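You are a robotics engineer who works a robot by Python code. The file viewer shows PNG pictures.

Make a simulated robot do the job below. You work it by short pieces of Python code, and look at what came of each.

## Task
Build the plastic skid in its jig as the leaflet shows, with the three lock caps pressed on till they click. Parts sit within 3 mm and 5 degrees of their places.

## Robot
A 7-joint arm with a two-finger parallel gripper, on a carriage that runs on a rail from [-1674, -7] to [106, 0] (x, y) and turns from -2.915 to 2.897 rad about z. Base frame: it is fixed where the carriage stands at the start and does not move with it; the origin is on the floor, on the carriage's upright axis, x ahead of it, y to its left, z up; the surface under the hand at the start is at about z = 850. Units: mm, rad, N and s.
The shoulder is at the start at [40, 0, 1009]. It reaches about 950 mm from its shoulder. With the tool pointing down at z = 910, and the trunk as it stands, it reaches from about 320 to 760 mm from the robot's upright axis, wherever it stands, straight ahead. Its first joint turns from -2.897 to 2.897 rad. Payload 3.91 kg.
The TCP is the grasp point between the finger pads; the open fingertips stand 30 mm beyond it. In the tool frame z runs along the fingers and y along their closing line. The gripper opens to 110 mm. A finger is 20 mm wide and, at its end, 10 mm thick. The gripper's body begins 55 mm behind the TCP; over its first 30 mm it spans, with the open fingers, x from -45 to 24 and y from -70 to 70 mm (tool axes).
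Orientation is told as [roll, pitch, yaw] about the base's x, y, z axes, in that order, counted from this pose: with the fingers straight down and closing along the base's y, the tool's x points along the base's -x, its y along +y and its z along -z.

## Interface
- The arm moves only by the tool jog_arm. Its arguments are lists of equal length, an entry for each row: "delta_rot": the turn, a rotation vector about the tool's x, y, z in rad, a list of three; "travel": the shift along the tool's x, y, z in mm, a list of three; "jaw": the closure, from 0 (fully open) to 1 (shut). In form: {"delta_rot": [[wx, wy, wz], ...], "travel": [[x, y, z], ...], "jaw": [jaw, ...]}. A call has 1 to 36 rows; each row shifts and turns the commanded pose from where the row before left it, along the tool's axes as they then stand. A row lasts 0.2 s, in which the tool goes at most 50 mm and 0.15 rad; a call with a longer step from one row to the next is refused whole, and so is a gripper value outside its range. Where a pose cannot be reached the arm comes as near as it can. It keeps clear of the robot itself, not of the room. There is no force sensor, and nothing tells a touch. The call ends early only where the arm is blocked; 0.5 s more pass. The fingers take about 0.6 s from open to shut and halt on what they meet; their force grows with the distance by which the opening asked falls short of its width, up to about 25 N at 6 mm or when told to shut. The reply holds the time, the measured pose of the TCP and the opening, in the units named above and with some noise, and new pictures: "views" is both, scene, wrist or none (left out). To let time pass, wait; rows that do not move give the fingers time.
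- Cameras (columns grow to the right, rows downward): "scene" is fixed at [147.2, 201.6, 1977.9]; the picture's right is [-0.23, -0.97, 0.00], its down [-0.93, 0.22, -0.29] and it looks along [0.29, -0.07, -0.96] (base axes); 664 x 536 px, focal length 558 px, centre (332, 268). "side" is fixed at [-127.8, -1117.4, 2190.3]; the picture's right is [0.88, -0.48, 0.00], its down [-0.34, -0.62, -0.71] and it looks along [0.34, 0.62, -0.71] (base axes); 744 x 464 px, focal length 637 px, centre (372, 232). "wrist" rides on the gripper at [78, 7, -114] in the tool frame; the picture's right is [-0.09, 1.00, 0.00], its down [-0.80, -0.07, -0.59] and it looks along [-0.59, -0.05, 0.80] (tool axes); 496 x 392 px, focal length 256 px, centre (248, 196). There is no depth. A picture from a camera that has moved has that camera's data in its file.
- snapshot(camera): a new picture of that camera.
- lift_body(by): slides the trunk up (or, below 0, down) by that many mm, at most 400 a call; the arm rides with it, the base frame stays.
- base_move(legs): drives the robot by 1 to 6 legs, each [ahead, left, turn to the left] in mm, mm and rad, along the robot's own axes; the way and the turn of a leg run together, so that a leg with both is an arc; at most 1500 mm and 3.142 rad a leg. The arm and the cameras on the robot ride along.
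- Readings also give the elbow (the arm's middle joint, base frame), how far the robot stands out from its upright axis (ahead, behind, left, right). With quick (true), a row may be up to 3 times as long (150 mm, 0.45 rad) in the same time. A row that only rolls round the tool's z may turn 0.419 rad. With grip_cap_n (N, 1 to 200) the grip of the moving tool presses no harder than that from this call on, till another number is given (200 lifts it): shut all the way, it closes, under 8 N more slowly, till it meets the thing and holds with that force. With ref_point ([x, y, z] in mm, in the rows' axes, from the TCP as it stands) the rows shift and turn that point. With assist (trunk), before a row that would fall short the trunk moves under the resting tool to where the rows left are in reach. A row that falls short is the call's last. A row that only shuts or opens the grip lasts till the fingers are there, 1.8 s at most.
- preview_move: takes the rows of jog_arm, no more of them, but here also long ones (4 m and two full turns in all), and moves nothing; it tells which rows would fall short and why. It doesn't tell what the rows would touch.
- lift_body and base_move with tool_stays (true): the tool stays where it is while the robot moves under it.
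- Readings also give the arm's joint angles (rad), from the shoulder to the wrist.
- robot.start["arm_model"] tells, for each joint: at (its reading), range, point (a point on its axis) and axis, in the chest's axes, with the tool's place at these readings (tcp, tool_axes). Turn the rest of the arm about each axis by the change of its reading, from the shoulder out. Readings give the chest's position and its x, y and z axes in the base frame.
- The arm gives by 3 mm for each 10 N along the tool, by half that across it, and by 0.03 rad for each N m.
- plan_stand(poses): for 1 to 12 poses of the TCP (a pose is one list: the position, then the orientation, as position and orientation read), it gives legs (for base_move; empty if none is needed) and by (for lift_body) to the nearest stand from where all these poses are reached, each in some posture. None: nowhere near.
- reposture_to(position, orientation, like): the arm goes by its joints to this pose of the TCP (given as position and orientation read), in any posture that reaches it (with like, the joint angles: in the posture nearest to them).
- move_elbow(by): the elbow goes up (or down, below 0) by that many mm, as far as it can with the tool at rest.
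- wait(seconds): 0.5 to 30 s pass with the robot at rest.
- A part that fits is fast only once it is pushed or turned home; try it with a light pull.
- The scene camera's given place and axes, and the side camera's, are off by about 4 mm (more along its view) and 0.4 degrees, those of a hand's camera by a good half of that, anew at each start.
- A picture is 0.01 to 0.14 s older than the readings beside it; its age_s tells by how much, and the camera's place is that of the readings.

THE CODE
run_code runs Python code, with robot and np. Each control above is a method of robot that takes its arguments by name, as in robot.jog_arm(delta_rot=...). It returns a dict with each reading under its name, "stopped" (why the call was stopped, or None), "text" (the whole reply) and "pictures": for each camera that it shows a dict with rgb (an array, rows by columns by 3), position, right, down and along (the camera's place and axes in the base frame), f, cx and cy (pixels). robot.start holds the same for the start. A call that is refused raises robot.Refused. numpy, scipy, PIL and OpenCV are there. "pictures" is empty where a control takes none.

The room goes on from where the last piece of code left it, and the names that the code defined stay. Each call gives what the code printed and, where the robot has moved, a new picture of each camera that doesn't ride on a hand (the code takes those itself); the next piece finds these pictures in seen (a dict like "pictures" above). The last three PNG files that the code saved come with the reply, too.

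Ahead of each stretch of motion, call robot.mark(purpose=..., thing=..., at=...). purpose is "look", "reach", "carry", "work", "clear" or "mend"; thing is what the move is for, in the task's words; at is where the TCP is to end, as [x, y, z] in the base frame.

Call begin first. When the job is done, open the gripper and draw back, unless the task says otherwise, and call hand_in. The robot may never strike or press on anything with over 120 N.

Request:
begin()

```text
The code runs in /workdir/runs/start0.
clock: 0.0
position: [411.1, -404.4, 1110.8]
orientation: [0.0, 0.0, 0.0]
gripper_width: 109.8
joint angles: [0.939, 0.417, 0.159, 1.333, -0.065, 1.396, -0.782]
elbow: [155.3, -150.2, 1341.3]
trunk travel left (down, up): [-454.0, 136.0]
robot x, y, heading: [2.1, 1.6, -0.001]
stands out: [465.0, 1885.0, 243.0, 475.0]
chest position: [-0.1, 0.8, 1008.0]
chest axes: [[1.0, 0.0, 0.0], [0.0, 1.0, 0.0], [0.0, 0.0, 1.0]]
at 0 s; pictures: scene, side
```

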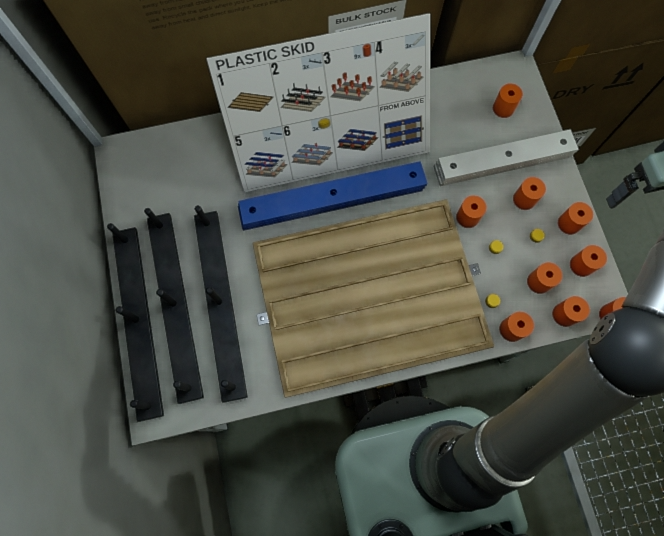

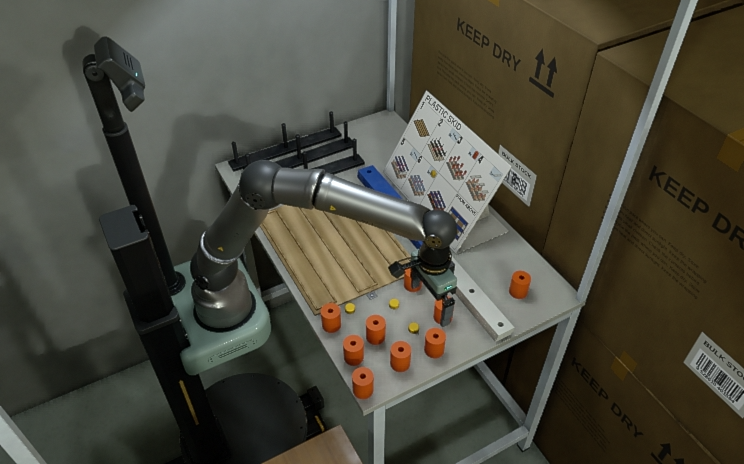

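```python
from PIL import Image
import cv2, json
print(robot.start.keys())
for k,v in robot.start.items():
    if k not in('pictures',): print(k, v)
P=robot.start['pictures']
print({k:{a:b for a,b in v.items() if a!='rgb'} for k,v in P.items()})
def crop(img,box,s,name):
    im=Image.fromarray(np.asarray(img).astype(np.uint8)).crop(box)
    im=im.resize((int(im.width*s),int(im.height*s)),Image.LANCZOS); im.save(name); return im
def avg(cam,n=8):
    ims=[]
    for i in range(n):
        r=robot.snapshot(camera=cam); p=r['pictures'][cam]; ims.append(p['rgb'].astype(float))
    p=dict(p); p['rgb']=np.mean(ims,0); return p
S0=avg('scene'); D0=avg('side'); W0=avg('wrist',4)
crop(S0['rgb'],(195,0,445,200),5,'leaf.png')
crop(D0['rgb'],(370,80,520,260),6,'leaf2.png')
crop(W0['rgb'],(0,0,496,392),2,'w.png')
```

```text
dict_keys(['stopped', 'text', 'clock', 'position', 'orientation', 'gripper_width', 'joint angles', 'elbow', 'trunk travel left (down, up)', 'robot x, y, heading', 'stands out', 'chest position', 'chest axes', 'pictures', 'arm_model'])
stopped None
text clock: 0.0
position: [411.1, -404.4, 1110.8]
orientation: [0.0, 0.0, 0.0]
gripper_width: 109.8
joint angles: [0.939, 0.417, 0.159, 1.333, -0.065, 1.396, -0.782]
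elbow: [155.3, -150.2, 1341.3]
trunk travel left (down, up): [-454.0, 136.0]
robot x, y, heading: [2.1, 1.6, -0.001]
stands out: [465.0, 1885.0, 243.0, 475.0]
chest position: [-0.1, 0.8, 1008.0]
chest axes: [[1.0, 0.0, 0.0], [0.0, 1.0, 0.0], [0.0, 0.0, 1.0]]
clock 0.0
position [411.1, -404.4, 1110.8]
orientation [0.0, 0.0, 0.0]
gripper_width 109.8
joint angles [0.939, 0.417, 0.159, 1.333, -0.065, 1.396, -0.782]
elbow [155.3, -150.2, 1341.3]
trunk travel left (down, up) [-454.0, 136.0]
robot x, y, heading [2.1, 1.6, -0.001]
stands out [465.0, 1885.0, 243.0, 475.0]
chest position [-0.1, 0.8, 1008.0]
chest axes [[1.0, 0.0, 0.0], [0.0, 1.0, 0.0], [0.0, 0.0, 1.0]]
arm_model {'at': [0.93899, 0.41696, 0.15813, 1.33396, -0.06493, 1.39574, -0.78278], 'range': [[-2.86234, 2.86234], [-1.46608, 2.05949], [-2.56563, 2.56563], [0.03491, 2.56563], [-2.86234, 2.86234], [-2.00713, 2.00713], [-3.00197, 3.00197]], 'point': [[40.0, 0.0, -160.0], [40.0, 0.0, 0.0], [67.3, -37.3, 104.2], [155.8, -148.2, 332.3], [239.2, -234.6, 349.4], [410.0, -404.7, 306.8], [410.0, -404.7, 236.8]], 'axis': [[0.0, 0.0, -1.0], [0.807, 0.5906, 0.0], [0.2392, -0.3268, 0.9143], [0.7119, 0.6994, 0.0638], [0.698, -0.6946, -0.1742], [0.7054, 0.7088, -0.0001], [-0.0001, 0.0, -1.0]], 'slides': [False, False, False, False, False, False, False], 'tcp': [410.0, -404.7, 101.8], 'tool_axes': [[-1.0, 0.0003, 0.0001], [0.0003, 1.0, 0.0], [-0.0001, 0.0, -1.0]]}
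{'scene': {'position': array([ 147.2,  201.6, 1977.9]), 'right': array([-0.2282, -0.9736,  0.    ]), 'down': array([-0.9304,  0.218 , -0.2947]), 'along': array([ 0.2869, -0.0672, -0.9556]), 'f': 557.7, 'cx': 332.0, 'cy': 268.0, 'age_s': 0.068}, 'wrist': {'position': array([ 331.6, -396.8, 1225.9]), 'right': array([ 8.710e-02,  9.962e-01, -5.000e-04]), 'down': array([ 0.8018, -0.0698,  0.5935]), 'along': array([ 0.5912, -0.0521, -0.8049]), 'f': 255.8, 'cx': 248.0, 'cy': 196.0, 'age_s': 0.046}, 'side': {'position': array([ -127.8, -1117.4,  2190.3]), 'right': array([ 0.8776, -0.4794,  0.    ]), 'down': array([-0.3383, -0.6193, -0.7086]), 'along': array([ 0.3397,  0.6218, -0.7056]), 'f': 637.4, 'cx': 372.0, 'cy': 232.0, 'age_s': 0.1}}
at 0 s; pictures: leaf.png, leaf2.png, w.png
```

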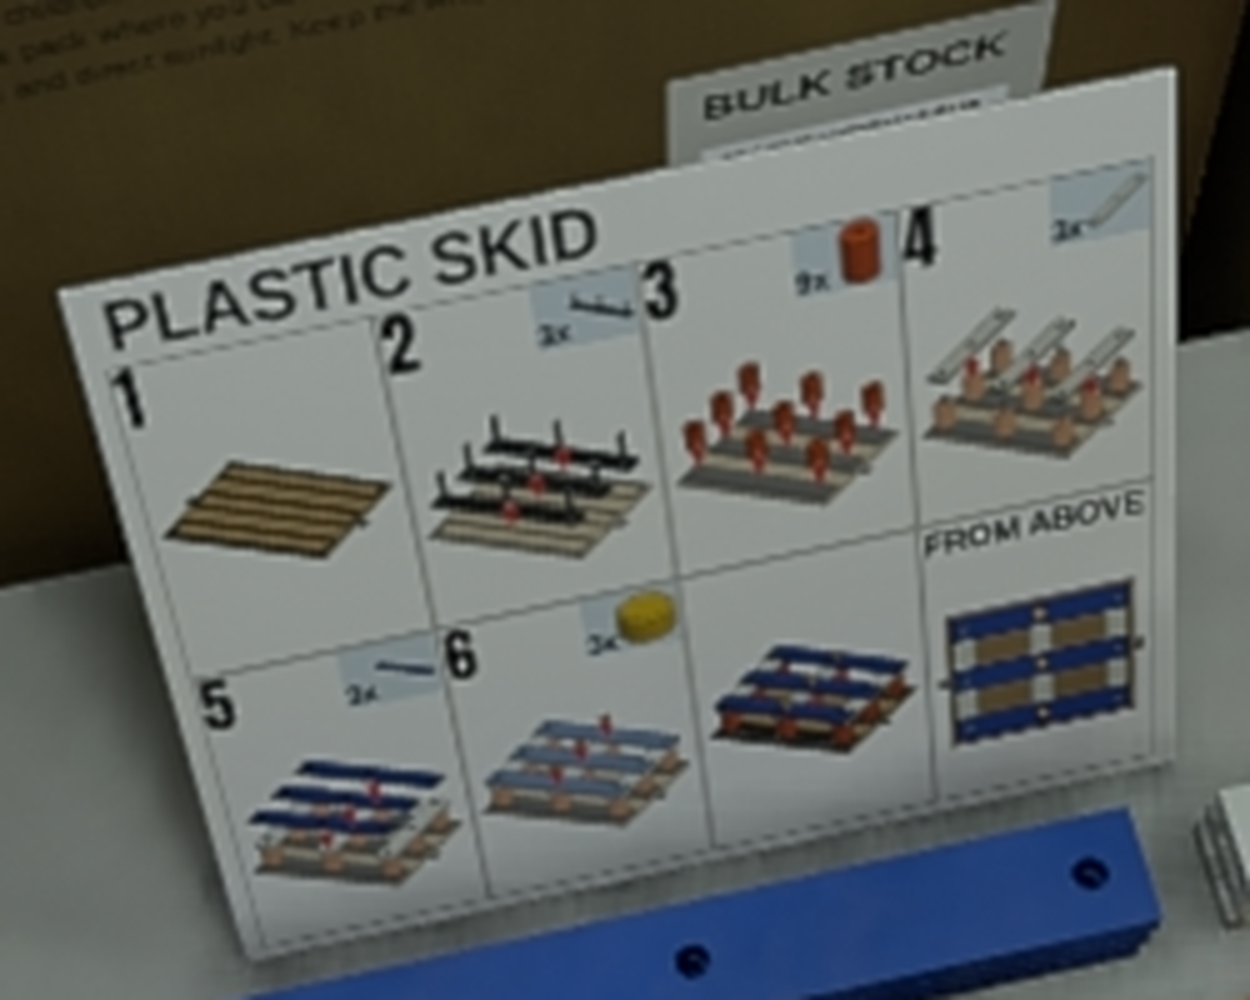

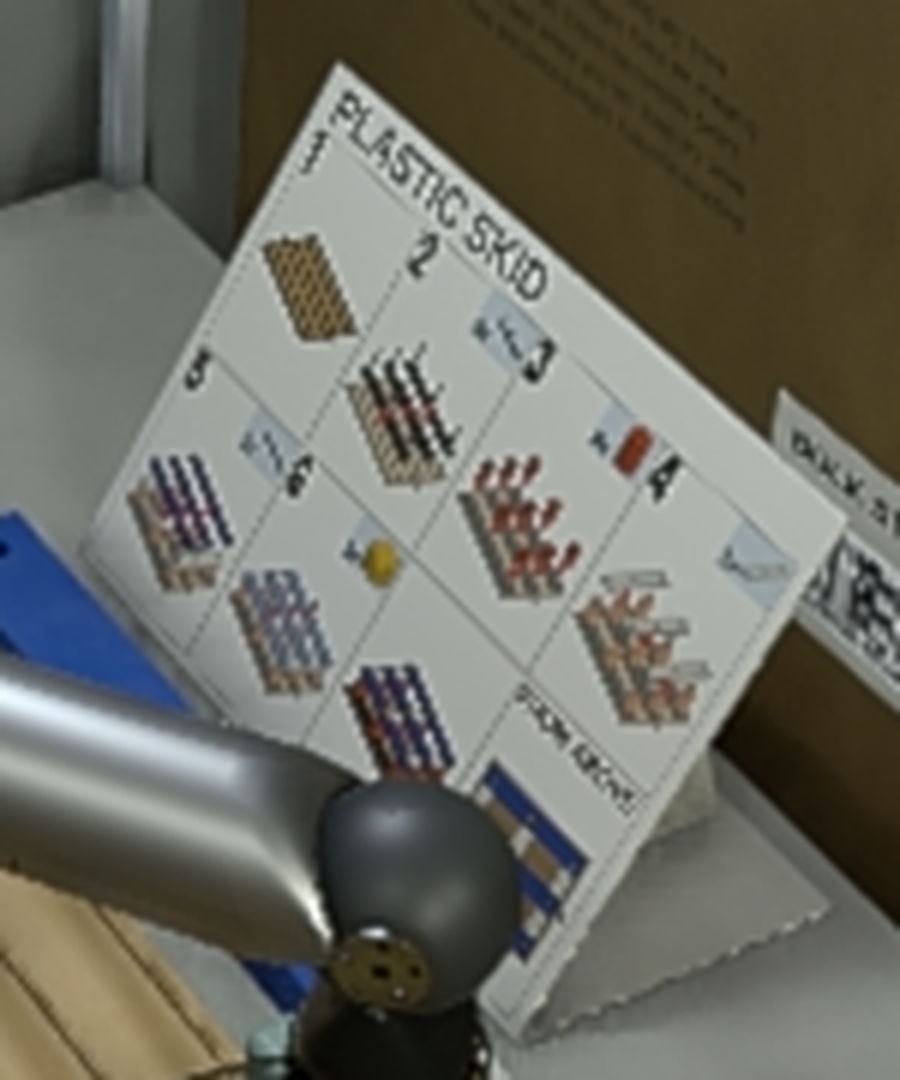

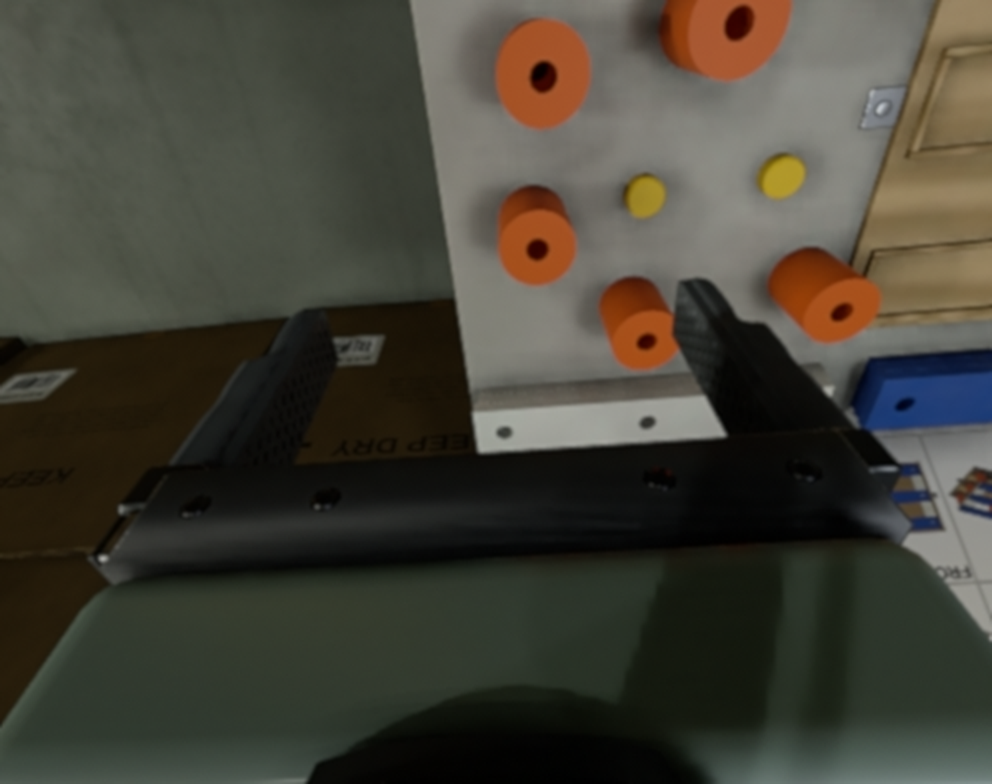

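```python
def enh(img,g=0.7):
    return np.clip(255*(np.asarray(img)/255.)**g,0,255)
crop(enh(S0['rgb']),(90,180,290,460),5,'a.png')
crop(enh(S0['rgb']),(225,140,525,410),5,'b.png')
crop(enh(S0['rgb']),(420,60,664,360),5,'c.png')
```

```text
at 0 s; pictures: a.png, b.png, c.png
```

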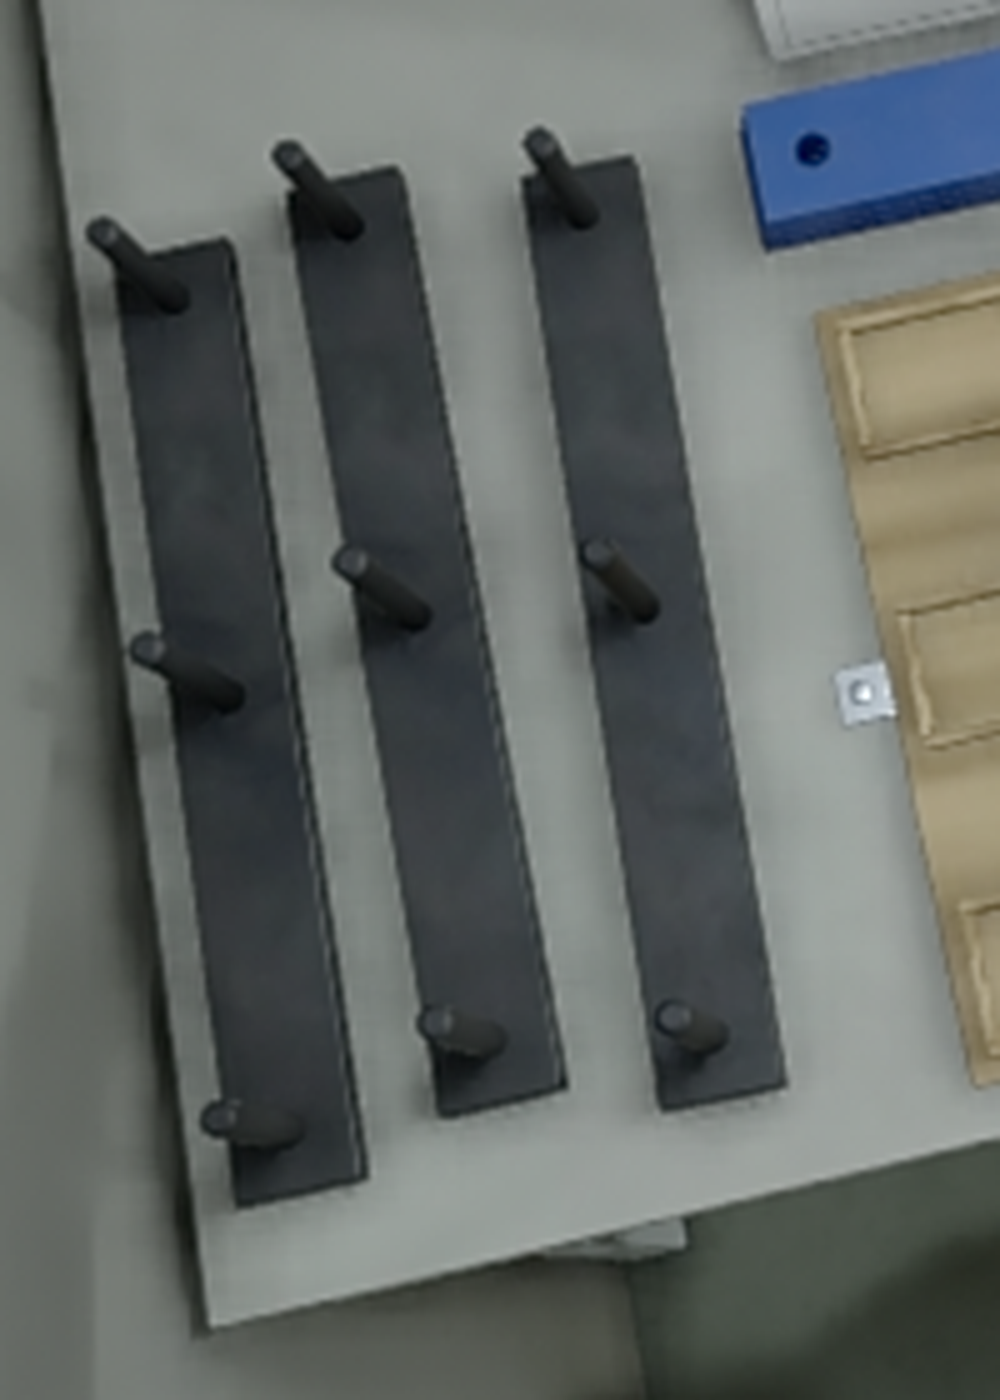

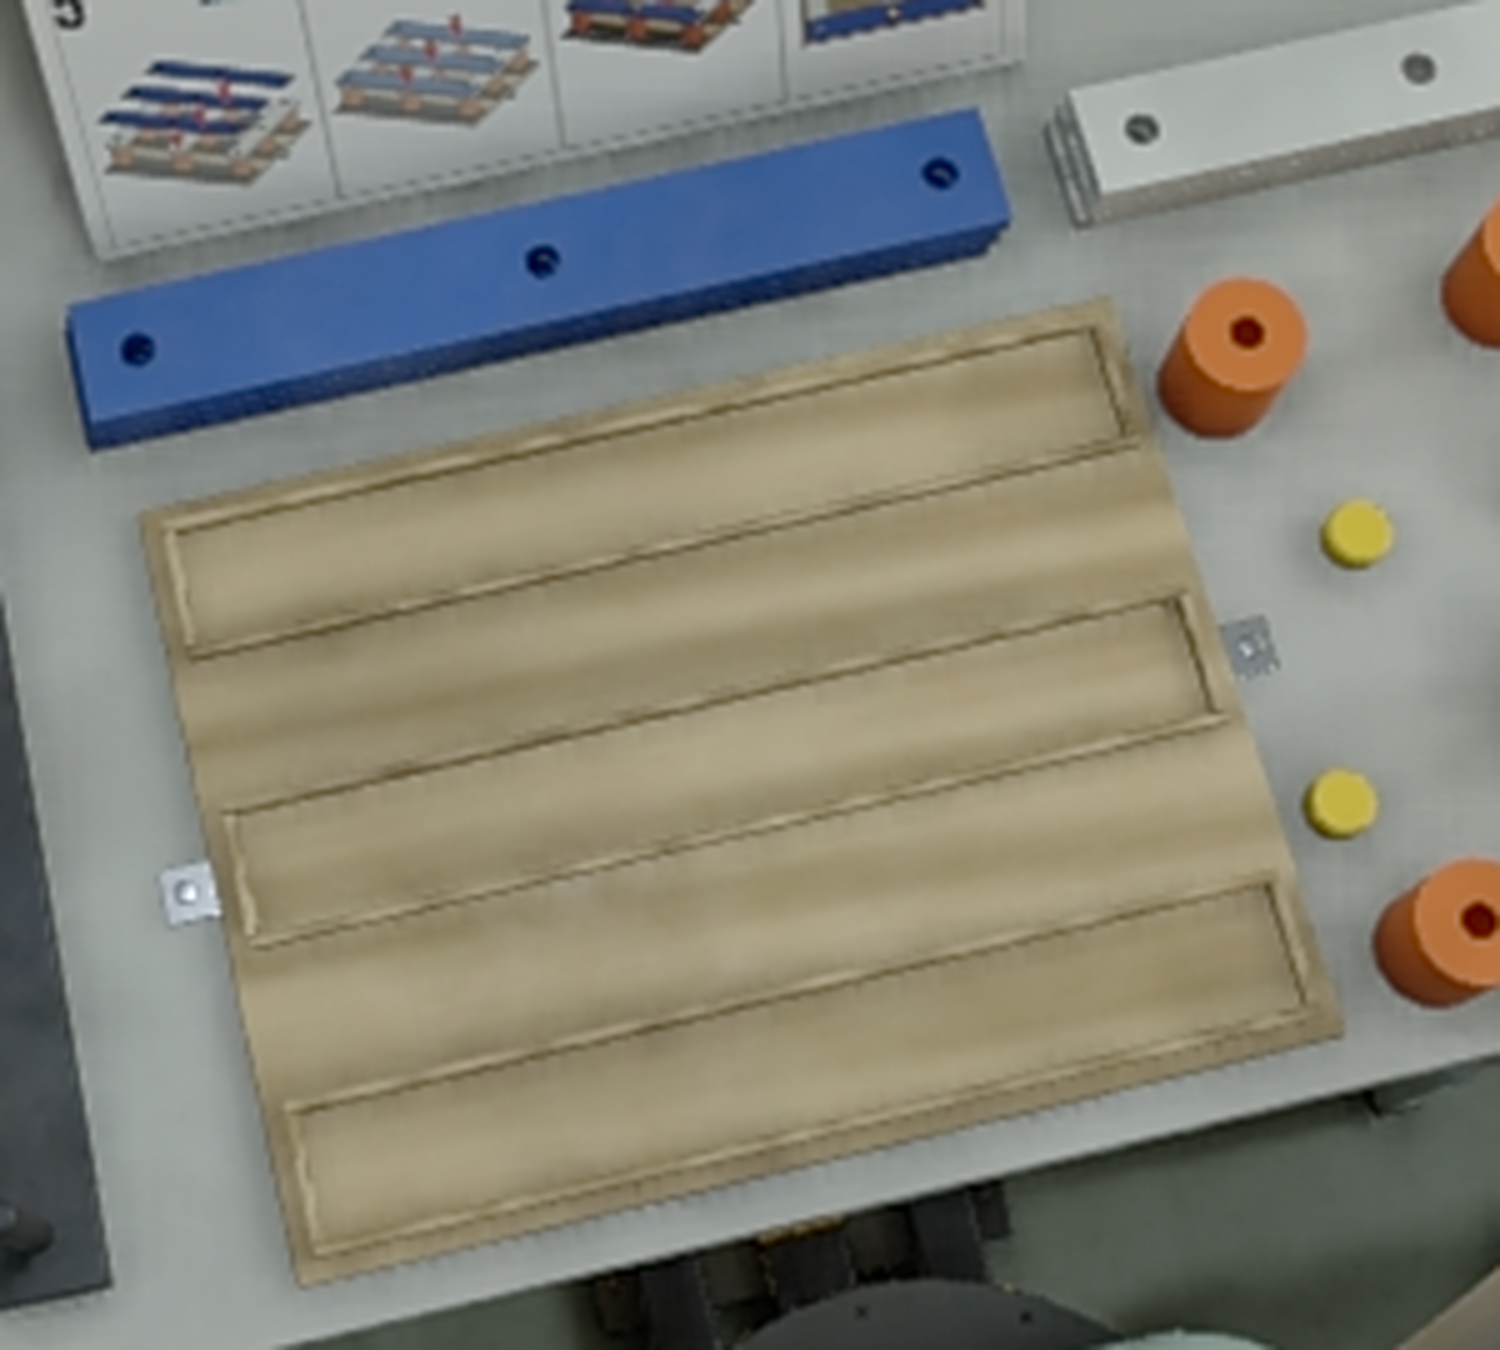

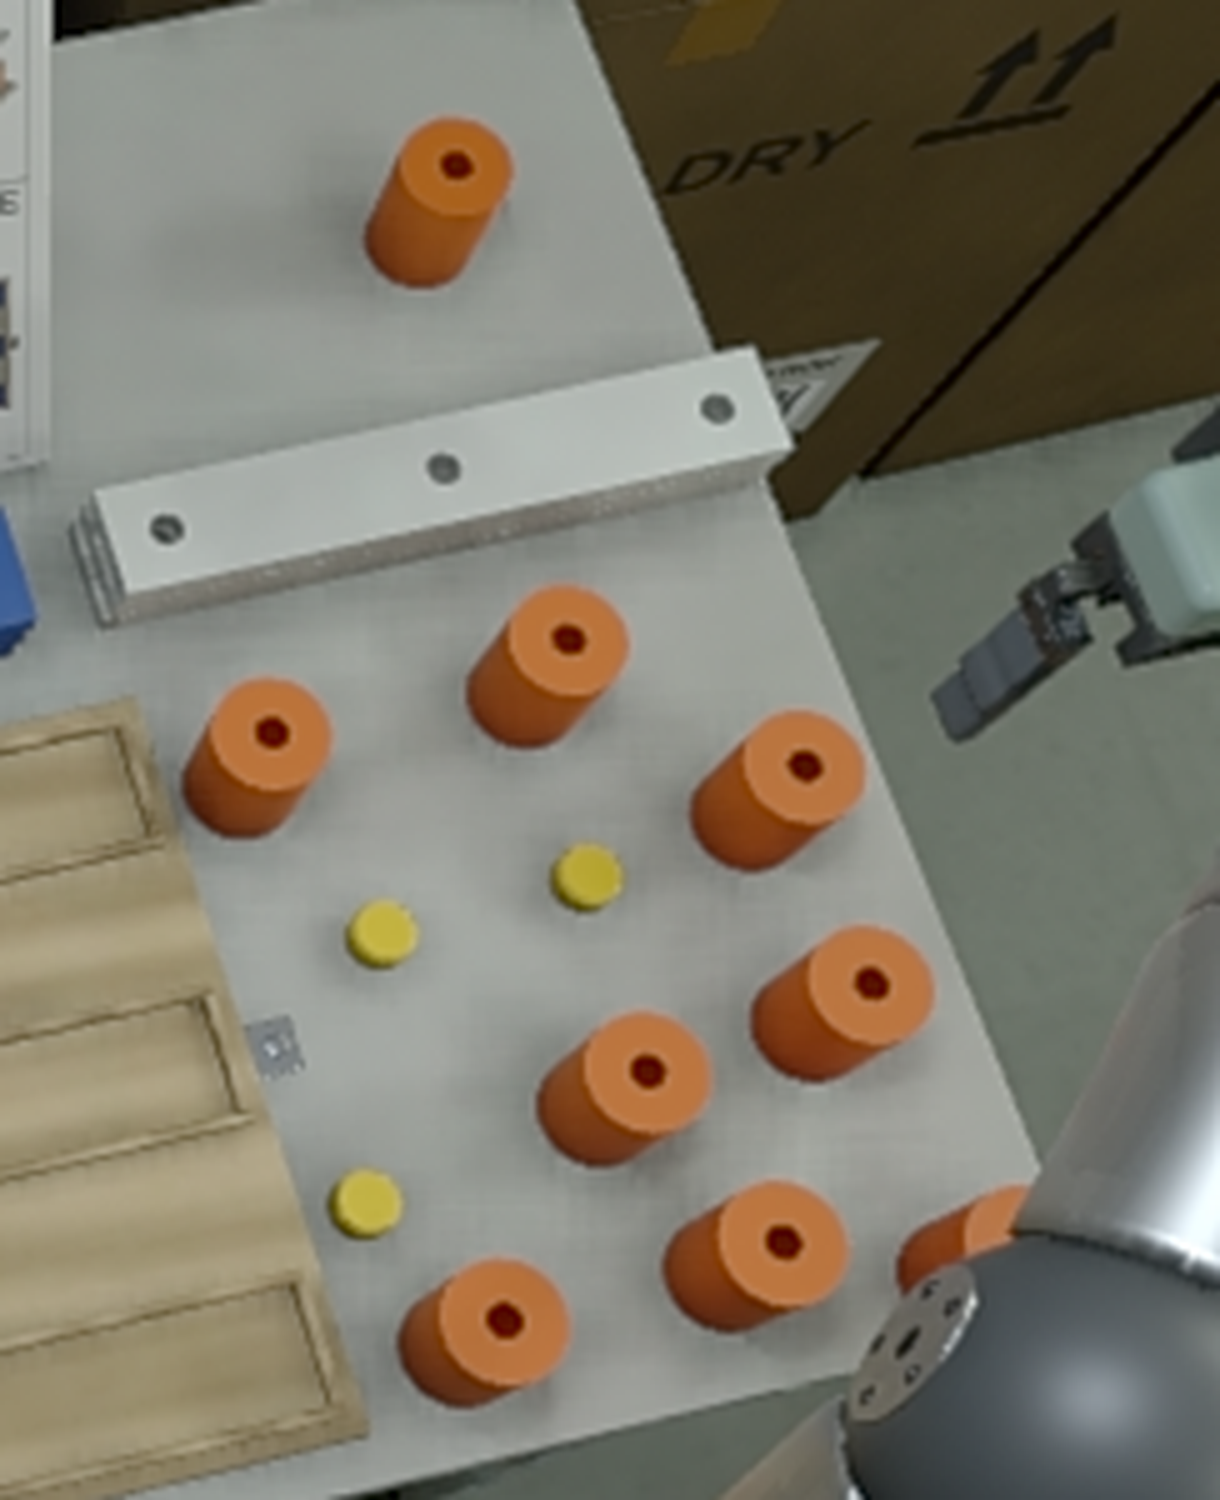

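```python
crop(enh(D0['rgb']),(205,100,405,220),7,'a.png')
crop(enh(D0['rgb']),(290,230,600,420),5,'b.png')
crop(enh(S0['rgb']),(320,25,440,170),9,'c.png')
```

```text
at 0 s; pictures: a.png, b.png, c.png
```

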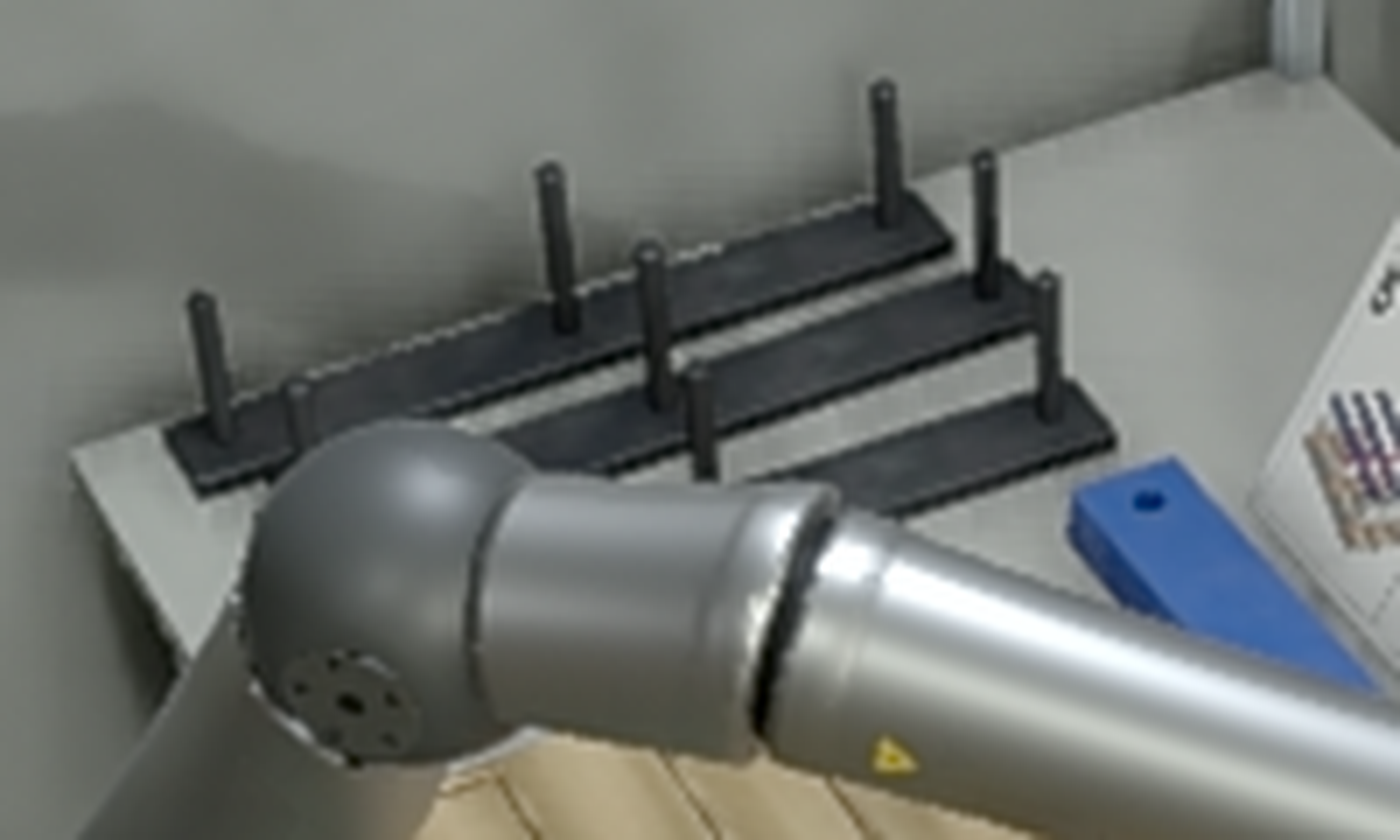

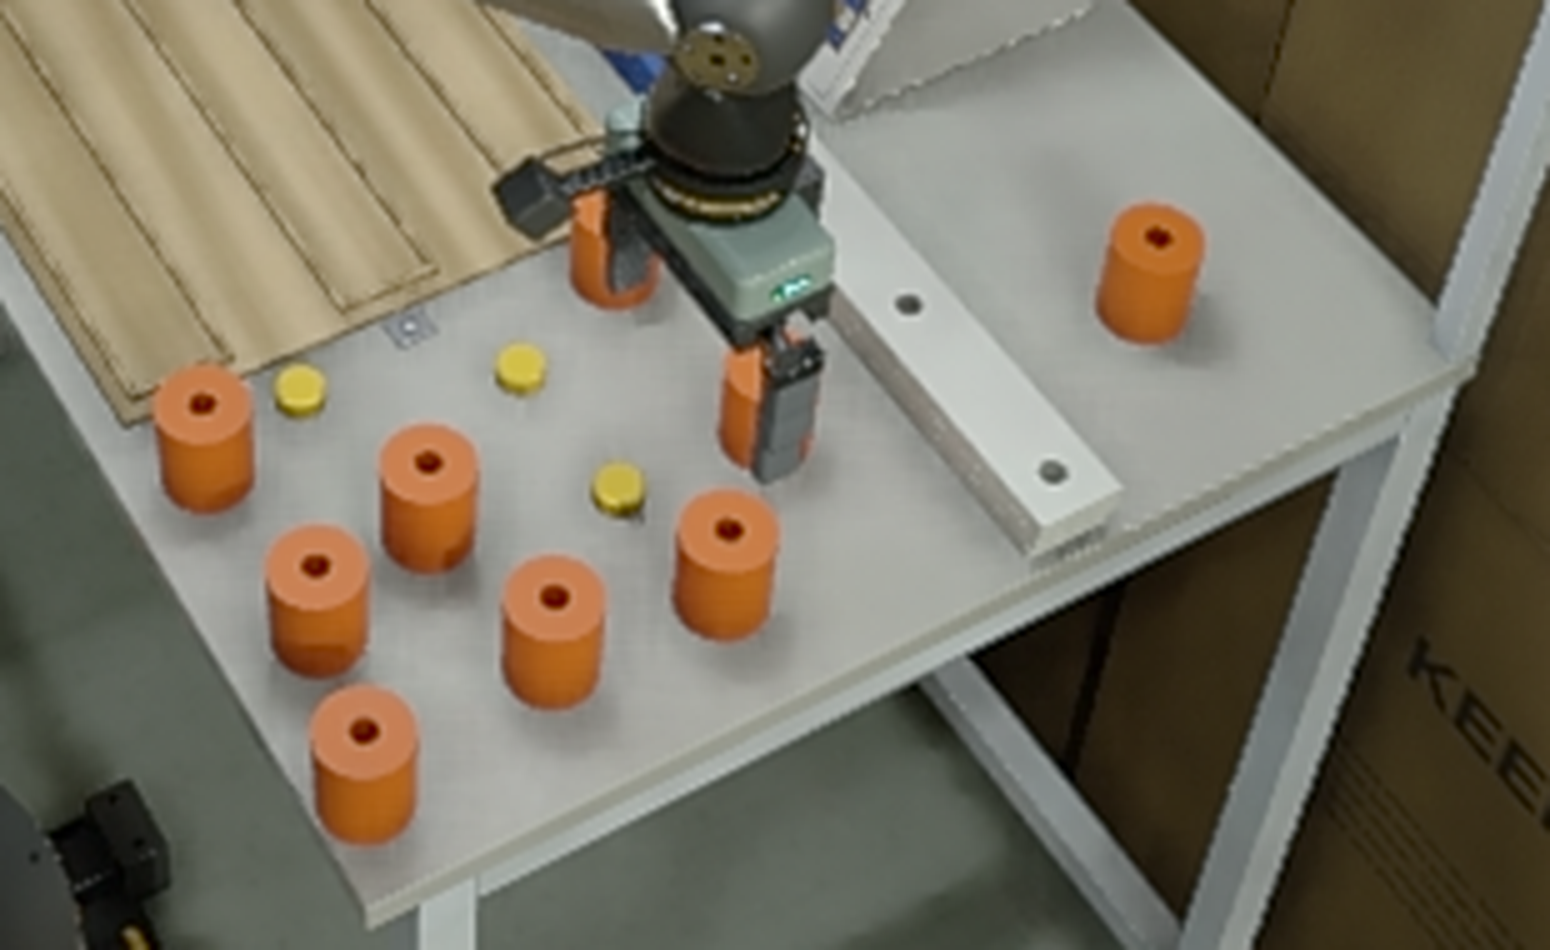

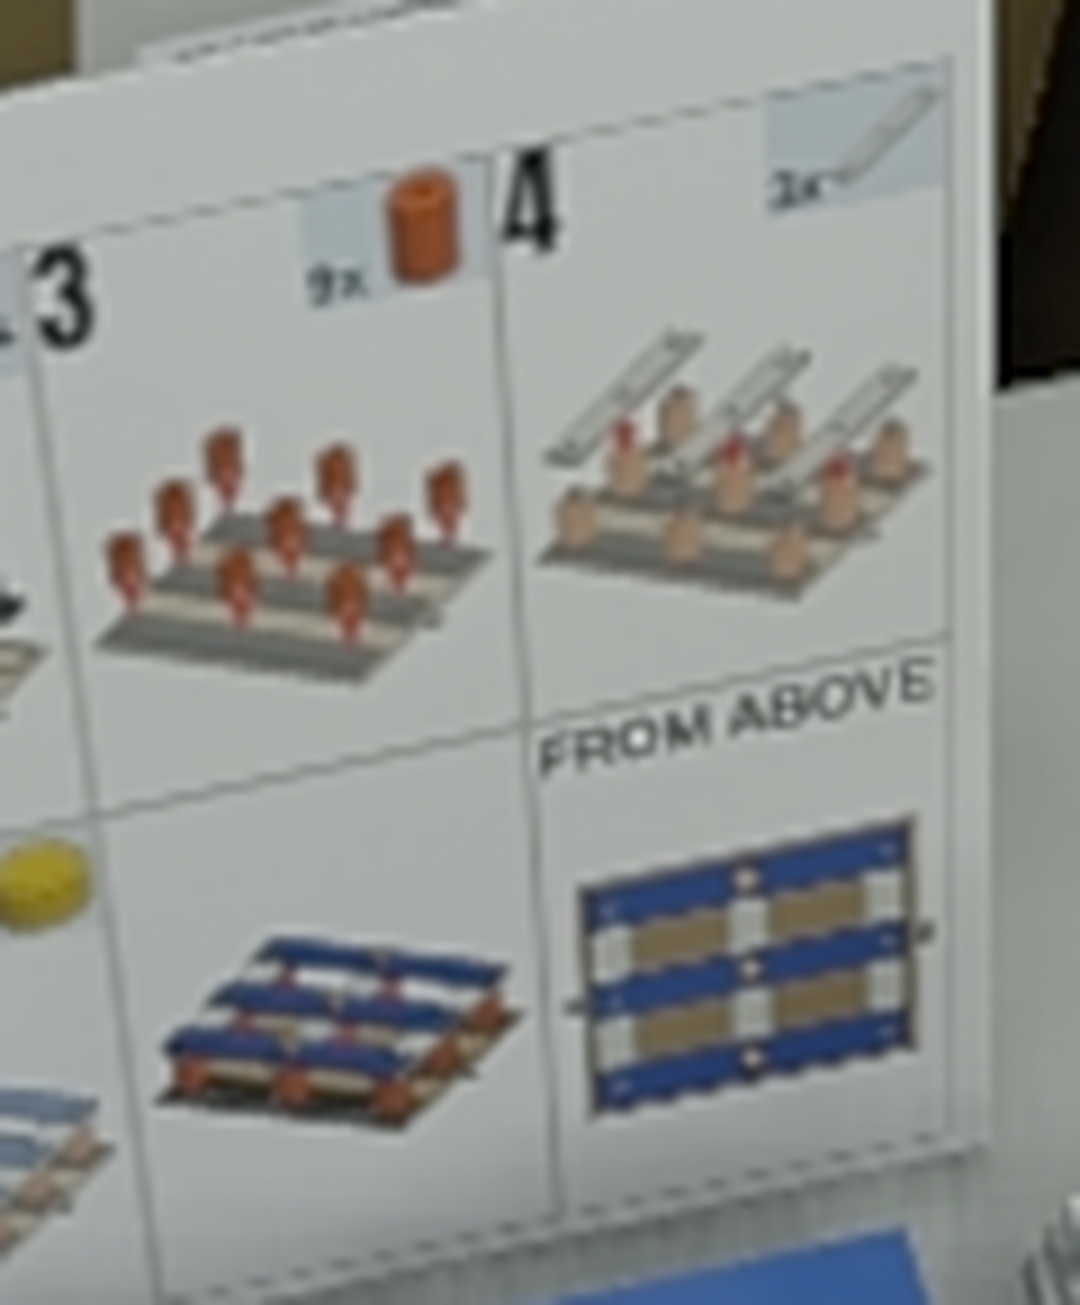

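```python
from scipy.spatial.transform import Rotation as Rot
from scipy.optimize import least_squares
from scipy import ndimage as ndi
np.set_printoptions(precision=2,suppress=True,linewidth=150)
def camR(p):
    M=np.array([p['right'],p['down'],p['along']],float)
    U,_,Vt=np.linalg.svd(M); return U@Vt
def proj(p,X):
    X=np.asarray(X,float); q=(X-p['position'])@camR(p).T
    return np.stack([p['cx']+p['f']*q[...,0]/q[...,2],p['cy']+p['f']*q[...,1]/q[...,2]],-1)
def ray(p,uv):
    d=np.array([(uv[0]-p['cx'])/p['f'],(uv[1]-p['cy'])/p['f'],1.])@camR(p); return d/np.linalg.norm(d)
def onz(p,uv,z):
    d=ray(p,uv); return p['position']+d*(z-p['position'][2])/d[2]
def tri(obs):
    A=np.zeros((3,3));b=np.zeros(3)
    for p,uv in obs:
        d=ray(p,uv);M=np.eye(3)-np.outer(d,d);A+=M;b+=M@p['position']
    X=np.linalg.solve(A,b); return X,[np.round(proj(p,X)-uv,1) for p,uv in obs]
sc=lambda x,y:(420+x/5,60+y/5)
sa=lambda x,y:(90+x/5,180+y/5)
sb=lambda x,y:(225+x/5,140+y/5)
db=lambda x,y:(290+x/5,230+y/5)
da=lambda x,y:(205+x/7,100+y/7)
wv=lambda x,y:(x/2,y/2)
F={
'B0':dict(s=sc(456,164),d=db(1158,237)),
'B1':dict(s=sc(272,732),w=wv(842,312)),
'B2':dict(s=sc(568,638),w=wv(647,341)),
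'B3':dict(s=sc(805,766),d=db(729,530),w=wv(538,249)),
'B4':dict(s=sc(871,984),d=db(554,597),w=wv(543,76)),
'B5':dict(s=sc(648,1071),d=db(428,461),w=wv(738,22)),
'B6':dict(s=sc(784,1242),d=db(316,566)),
'B7':dict(s=sc(506,1321),d=db(203,403)),
'C0':dict(s=sc(368,1201),d=db(300,385)),
'C1':dict(s=sc(385,931),d=db(521,364),w=wv(784,177)),
'C2':dict(s=sc(590,874),d=db(619,483),w=wv(647,197)),
'Wm':dict(s=sc(443,468),d=db(908,304),w=wv(647,422)),
'Wr':dict(s=sc(717,409),d=db(1052,471),w=wv(504,432)),
'Bl':dict(s=sb(138,350),d=da(1149,500)),
'Br':dict(s=sb(940,173),w=wv(905,404)),
'screw':dict(s=sb(1248,648),d=db(410,326),w=wv(882,107)),
'P0f':dict(s=sa(103,234),d=da(883,90)),
'P0m':dict(s=sa(148,650),d=da(550,172)),
'P0n':dict(s=sa(219,1118),d=da(202,302)),
'P1f':dict(s=sa(289,156),d=da(984,160)),
'P1m':dict(s=sa(350,562),d=da(650,252)),
'P1n':dict(s=sa(437,1024),d=da(297,388)),
'P2f':dict(s=sa(540,143),d=da(1046,280)),
'P2m':dict(s=sa(598,554),d=da(697,370)),
'Tnl':dict(s=sa(210,1328),d=da(70,453)),
'Jnr':dict(s=sb(1344,1033),d=db(126,424)),
}
CAM=dict(s=S0,d=D0,w=W0)
for k,o in F.items():
    print(k,*tri([(CAM[c],np.array(uv)) for c,uv in o.items()]))
def rect(p,z,x0,x1,y0,y1,s=2,img=None):
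    xs=x1-(np.arange(int((x1-x0)*s))+.5)/s; ys=y1-(np.arange(int((y1-y0)*s))+.5)/s
    X,Y=np.meshgrid(xs,ys,indexing='ij'); uv=proj(p,np.stack([X,Y,np.full_like(X,z)],-1))-.5
    return cv2.remap((p['rgb'] if img is None else img).astype(np.float32),uv[...,0].astype(np.float32),uv[...,1].astype(np.float32),cv2.INTER_CUBIC)
def save(a,name): Image.fromarray(np.clip(a,0,255).astype(np.uint8)).save(name)
r=rect(S0,850,200,1000,-500,700,1.4)
r=np.ascontiguousarray(enh(np.clip(r,0,255))).astype(np.uint8)
for x in range(200,1001,100):
    cv2.line(r,(0,int((1000-x)*1.4)),(2000,int((1000-x)*1.4)),(255,0,0),1); cv2.putText(r,str(x),(2,int((1000-x)*1.4)-2),0,.5,(255,255,0))
for y in range(-500,701,100):
    cv2.line(r,(int((700-y)*1.4),0),(int((700-y)*1.4),2000),(255,0,0),1); cv2.putText(r,str(y),(int((700-y)*1.4)+2,14),0,.5,(255,255,0))
save(r,'a.png')
```

```text
B0 [ 751.63 -339.98  930.19] [array([0.1, 4. ]), array([ 2.6, -1.9])]
B1 [ 517.01 -183.66  924.33] [array([-0.,  4.]), array([-1.6,  6.1])]
B2 [ 527.32 -312.19  927.57] [array([-0.6,  4.5]), array([-1.6,  6.6])]
B3 [ 451.12 -386.47  926.77] [array([-0.9,  4.9]), array([ 1.3, -2. ]), array([-3.8,  3.7])]
B4 [ 358.85 -379.78  927.05] [array([-0.6,  4.1]), array([ 2.1, -2.3]), array([-4. ,  1.3])]
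B5 [ 344.91 -283.67  927.24] [array([0.4, 3.9]), array([ 2.5, -1.4]), array([-0.7,  0.8])]
B6 [ 268.46 -312.35  925.38] [array([0.4, 3.8]), array([ 2.9, -1.2])]
B7 [ 263.83 -197.94  925.41] [array([0.4, 3.7]), array([ 2.6, -1. ])]
C0 [ 328.36 -177.25  878.62] [array([0.4, 3.8]), array([ 2.7, -1.2])]
C1 [ 435.   -219.83  879.  ] [array([0.6, 4.6]), array([ 2. , -1.2]), array([-0.7,  3. ])]
C2 [ 439.29 -309.56  880.82] [array([0.1, 4.6]), array([ 1.7, -1.8]), array([-2.2,  2.9])]
Wm [ 622.41 -297.71  900.45] [array([-1. ,  5.8]), array([ 1.4, -0.7]), array([-1.4,  4.8])]
Wr [ 623.52 -420.42  899.62] [array([-2.1,  5.8]), array([ 1.2, -1. ]), array([-2.8,  4.7])]
Bl [621.08 258.75 906.16] [array([0.4, 3.7]), array([ 2.1, -1.3])]
Br [625.68 -86.88 897.16] [array([-0.5,  4.5]), array([-1.9,  5.5])]
screw [ 400.36 -163.01  868.29] [array([0.6, 4.2]), array([ 2.2, -0.8]), array([0.3, 2.2])]
P0f [623.53 530.99 963.  ] [array([0.6, 4. ]), array([ 2. , -1.2])]
P0m [451.74 531.25 972.18] [array([0.2, 4.1]), array([ 2.1, -0.9])]
P0n [280.11 532.7  956.7 ] [array([-0.1,  4.7]), array([ 2.5, -0.6])]
P1f [639.69 456.11 963.28] [array([0.6, 3.9]), array([ 2. , -1.3])]
P1m [468.47 454.57 970.25] [array([0.3, 4.2]), array([ 2.2, -1. ])]
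P1n [295.16 451.92 957.28] [array([0. , 4.5]), array([ 2.5, -0.7])]
P2f [622.64 359.57 962.73] [array([0.5, 4.1]), array([ 2.1, -1.3])]
P2m [450.74 364.11 970.43] [array([0.3, 4. ]), array([ 2.2, -1. ])]
Tnl [215.91 576.9  861.79] [array([-0.3,  4.7]), array([ 2.6, -0.5])]
Jnr [ 239.58 -151.19  870.16] [array([0.4, 3.7]), array([ 2.6, -1. ])]
at 0 s; pictures: a.png
```

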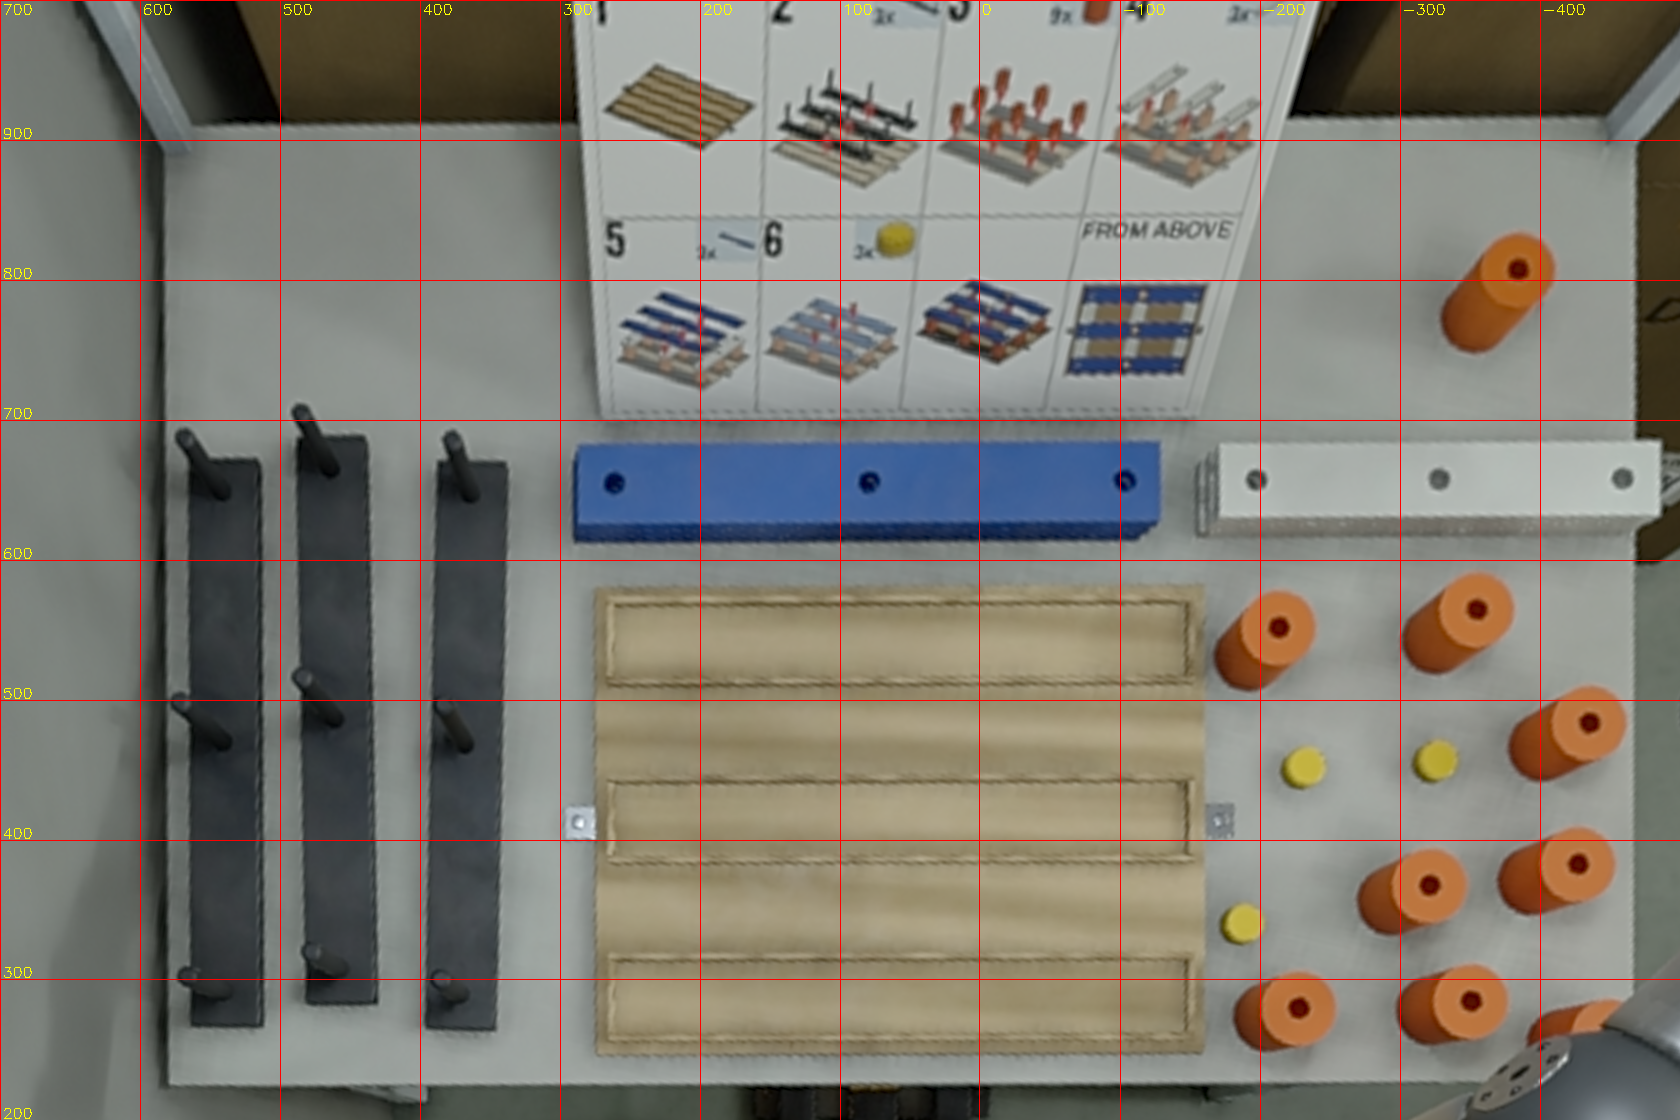

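```python
def adj(p,d):
    q=dict(p); R=camR(p)
    R2=Rot.from_rotvec(d[3:6]).as_matrix()@R
    q['position']=np.array(p['position'])+d[:3]@R; q['right'],q['down'],q['along']=R2
    return q
keys=list(F)
def ba(usek=False):
    X0=np.array([tri([(CAM[c],np.array(uv)) for c,uv in F[k].items()])[0] for k in keys])
    def res(v):
        cs={c:adj(CAM[c],v[6*i:6*i+6]) for i,c in enumerate('sdw')}
        kk=dict(zip('sdw',v[18:21]))
        X=v[21:].reshape(-1,3); r=[]
        for k,x in zip(keys,X):
            for c,uv in F[k].items():
                p=cs[c]; u=proj(p,x); cc=np.array([p['cx'],p['cy']]); n=(u-cc)/p['f']; u=cc+(u-cc)*(1+kk[c]*(n@n))
                r+=list((u-uv)/0.35)
        for i,s in enumerate([1,1,.55]):
            r+=list(v[6*i:6*i+6]/(s*np.array([3,3,6,.005,.005,.005])))
        r+=list(v[18:21]/(0.1 if usek else 1e-5))
        return np.array(r)
    o=least_squares(res,np.r_[np.zeros(21),X0.ravel()],x_scale='jac')
    print('cost',o.cost); print(o.x[:18].reshape(3,6)*[1,1,1,1000,1000,1000],o.x[18:21]*1000)
    for k,x in zip(keys,o.x[21:].reshape(-1,3)): print(k,x)
    return o
o1=ba(False); o2=ba(True)
```

```text
cost 8.48892589656232
[[-2.24  3.4   4.38  9.52  7.35  0.32]
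 [ 1.11  0.3   1.67  0.79 -1.18 -0.86]
 [-0.69  0.83 -1.39  1.24  1.26 -1.36]] [-0.  0.  0.]
B0 [ 756.73 -332.56  909.29]
B1 [ 517.72 -174.29  910.23]
B2 [ 530.03 -306.24  909.28]
B3 [ 454.55 -381.86  908.89]
B4 [ 360.04 -375.11  908.58]
B5 [ 345.57 -276.37  909.3 ]
B6 [ 267.95 -304.44  909.19]
B7 [ 263.01 -189.38  910.03]
C0 [ 328.1  -168.33  861.94]
C1 [ 437.56 -211.03  861.32]
C2 [ 442.4  -302.72  861.66]
Wm [ 627.77 -291.91  884.83]
Wr [ 628.09 -416.84  884.8 ]
Bl [624.6  272.09 886.96]
Br [626.31 -77.13 885.8 ]
screw [ 401.86 -153.35  851.57]
P0f [628.55 548.61 943.27]
P0m [453.47 547.24 955.31]
P0n [279.42 547.12 942.64]
P1f [644.53 472.3  943.85]
P1m [470.37 469.37 953.52]
P1n [294.56 465.38 943.2 ]
P2f [626.88 373.95 944.1 ]
P2m [452.03 377.44 954.33]
Tnl [214.12 592.24 847.22]
Jnr [ 238.33 -142.09  854.42]
cost 8.462009322452689
[[-2.29  3.42  4.74  9.47  7.51  0.24]
 [ 1.05  0.37  1.54  0.81 -1.27 -0.86]
 [-0.69  0.87 -1.46  1.12  1.22 -1.28]] [-2.23 -0.69  1.72]
B0 [ 756.99 -332.56  909.  ]
B1 [ 517.93 -174.16  909.85]
B2 [ 530.19 -306.14  908.99]
B3 [ 454.67 -381.84  908.58]
B4 [ 360.12 -375.1   908.27]
B5 [ 345.72 -276.31  908.9 ]
B6 [ 268.04 -304.39  908.85]
B7 [ 263.14 -189.26  909.64]
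C0 [ 328.26 -168.19  861.51]
C1 [ 437.74 -210.9   860.88]
C2 [ 442.54 -302.64  861.27]
Wm [ 627.99 -291.83  884.51]
Wr [ 628.29 -416.86  884.53]
Bl [624.85 272.3  886.6 ]
Br [626.6  -77.   885.31]
screw [ 402.11 -153.23  851.03]
P0f [628.88 549.   942.86]
P0m [453.71 547.6  954.92]
P0n [279.58 547.52 942.22]
P1f [644.83 472.61 943.48]
P1m [470.59 469.65 953.17]
P1n [294.73 465.68 942.84]
P2f [627.13 374.18 943.77]
P2m [452.23 377.66 954.01]
Tnl [214.23 592.76 846.69]
Jnr [ 238.46 -141.95  853.99]
at 0 s; pictures: none, as the robot has not moved
```

```python
CAL={'scene':o1.x[0:6].copy(),'side':o1.x[6:12].copy(),'wrist':o1.x[12:18].copy()}
R0=np.diag([-1.,1,-1])
def Rof(o): return Rot.from_euler('xyz',o).as_matrix()@R0
def Ryaw(y): return Rof([0,0,y])
rs=[robot.snapshot(camera='wrist') for i in range(8)]
print(rs[0].keys()); print(rs[0]['text'])
for r in rs:
    p=r['pictures']['wrist']; print(r.get('position'),r.get('orientation'),r.get('joint angles'),p['position'],np.round(p['right'],4).tolist(),np.round(p['along'],4).tolist())
Sc=adj(S0,CAL['scene']); Dc=adj(D0,CAL['side'])
crop(enh(S0['rgb'],.5),(0,0,664,536),2,'a.png'); crop(enh(D0['rgb'],.5),(0,0,744,464),2,'b.png')
def rows_between(p0,Ra,p1,Rb):
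    return list(map(float,Ra.T@(np.array(p1)-p0))), list(map(float,Rot.from_matrix(Ra.T@Rb).as_rotvec()))
def preview(poses,p0=None,Ra=None):
    p=np.array(CP if p0 is None else p0,float);R=CR if Ra is None else Ra;T=[];W=[]
    for q,y in poses:
        Rb=Ryaw(y); t,w=rows_between(p,R,q,Rb);T.append(t);W.append(w);p=np.array(q,float);R=Rb
    return robot.preview_move(delta_rot=W,travel=T,jaw=[0]*len(T))['text']
CP=np.array(robot.start['position']);CR=Rof(robot.start['orientation'])
print(preview([([452,377,1050],np.pi/2),([452,377,935],np.pi/2),([452,377,1050],np.pi/2),([277,66,1050],0),([277,66,935],0)]))
```

```text
dict_keys(['stopped', 'text', 'taken', 'pictures'])
taken
None None None [ 331.6 -396.8 1225.9] [0.0871, 0.9962, -0.0005] [0.5912, -0.0521, -0.8049]
None None None [ 331.6 -396.8 1225.9] [0.0871, 0.9962, -0.0005] [0.5912, -0.0521, -0.8049]
None None None [ 331.6 -396.8 1225.9] [0.0871, 0.9962, -0.0005] [0.5912, -0.0521, -0.8049]
None None None [ 331.6 -396.8 1225.9] [0.0871, 0.9962, -0.0005] [0.5912, -0.0521, -0.8049]
None None None [ 331.6 -396.8 1225.9] [0.0871, 0.9962, -0.0005] [0.5912, -0.0521, -0.8049]
None None None [ 331.6 -396.8 1225.9] [0.0871, 0.9962, -0.0005] [0.5912, -0.0521, -0.8049]
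None None None [ 331.6 -396.8 1225.9] [0.0871, 0.9962, -0.0005] [0.5912, -0.0521, -0.8049]
None None None [ 331.6 -396.8 1225.9] [0.0871, 0.9962, -0.0005] [0.5912, -0.0521, -0.8049]
would fall short: row 5 (row 5: joint 4 at its end (1 is at the shoulder); short by 11.0 mm and 0.0 rad; the last pose is in reach with the trunk moved by -50.0 mm; with assist the robot looks for a place from which the rows are in reach)
at 0 s; pictures: scene, side, a.png, b.png
```

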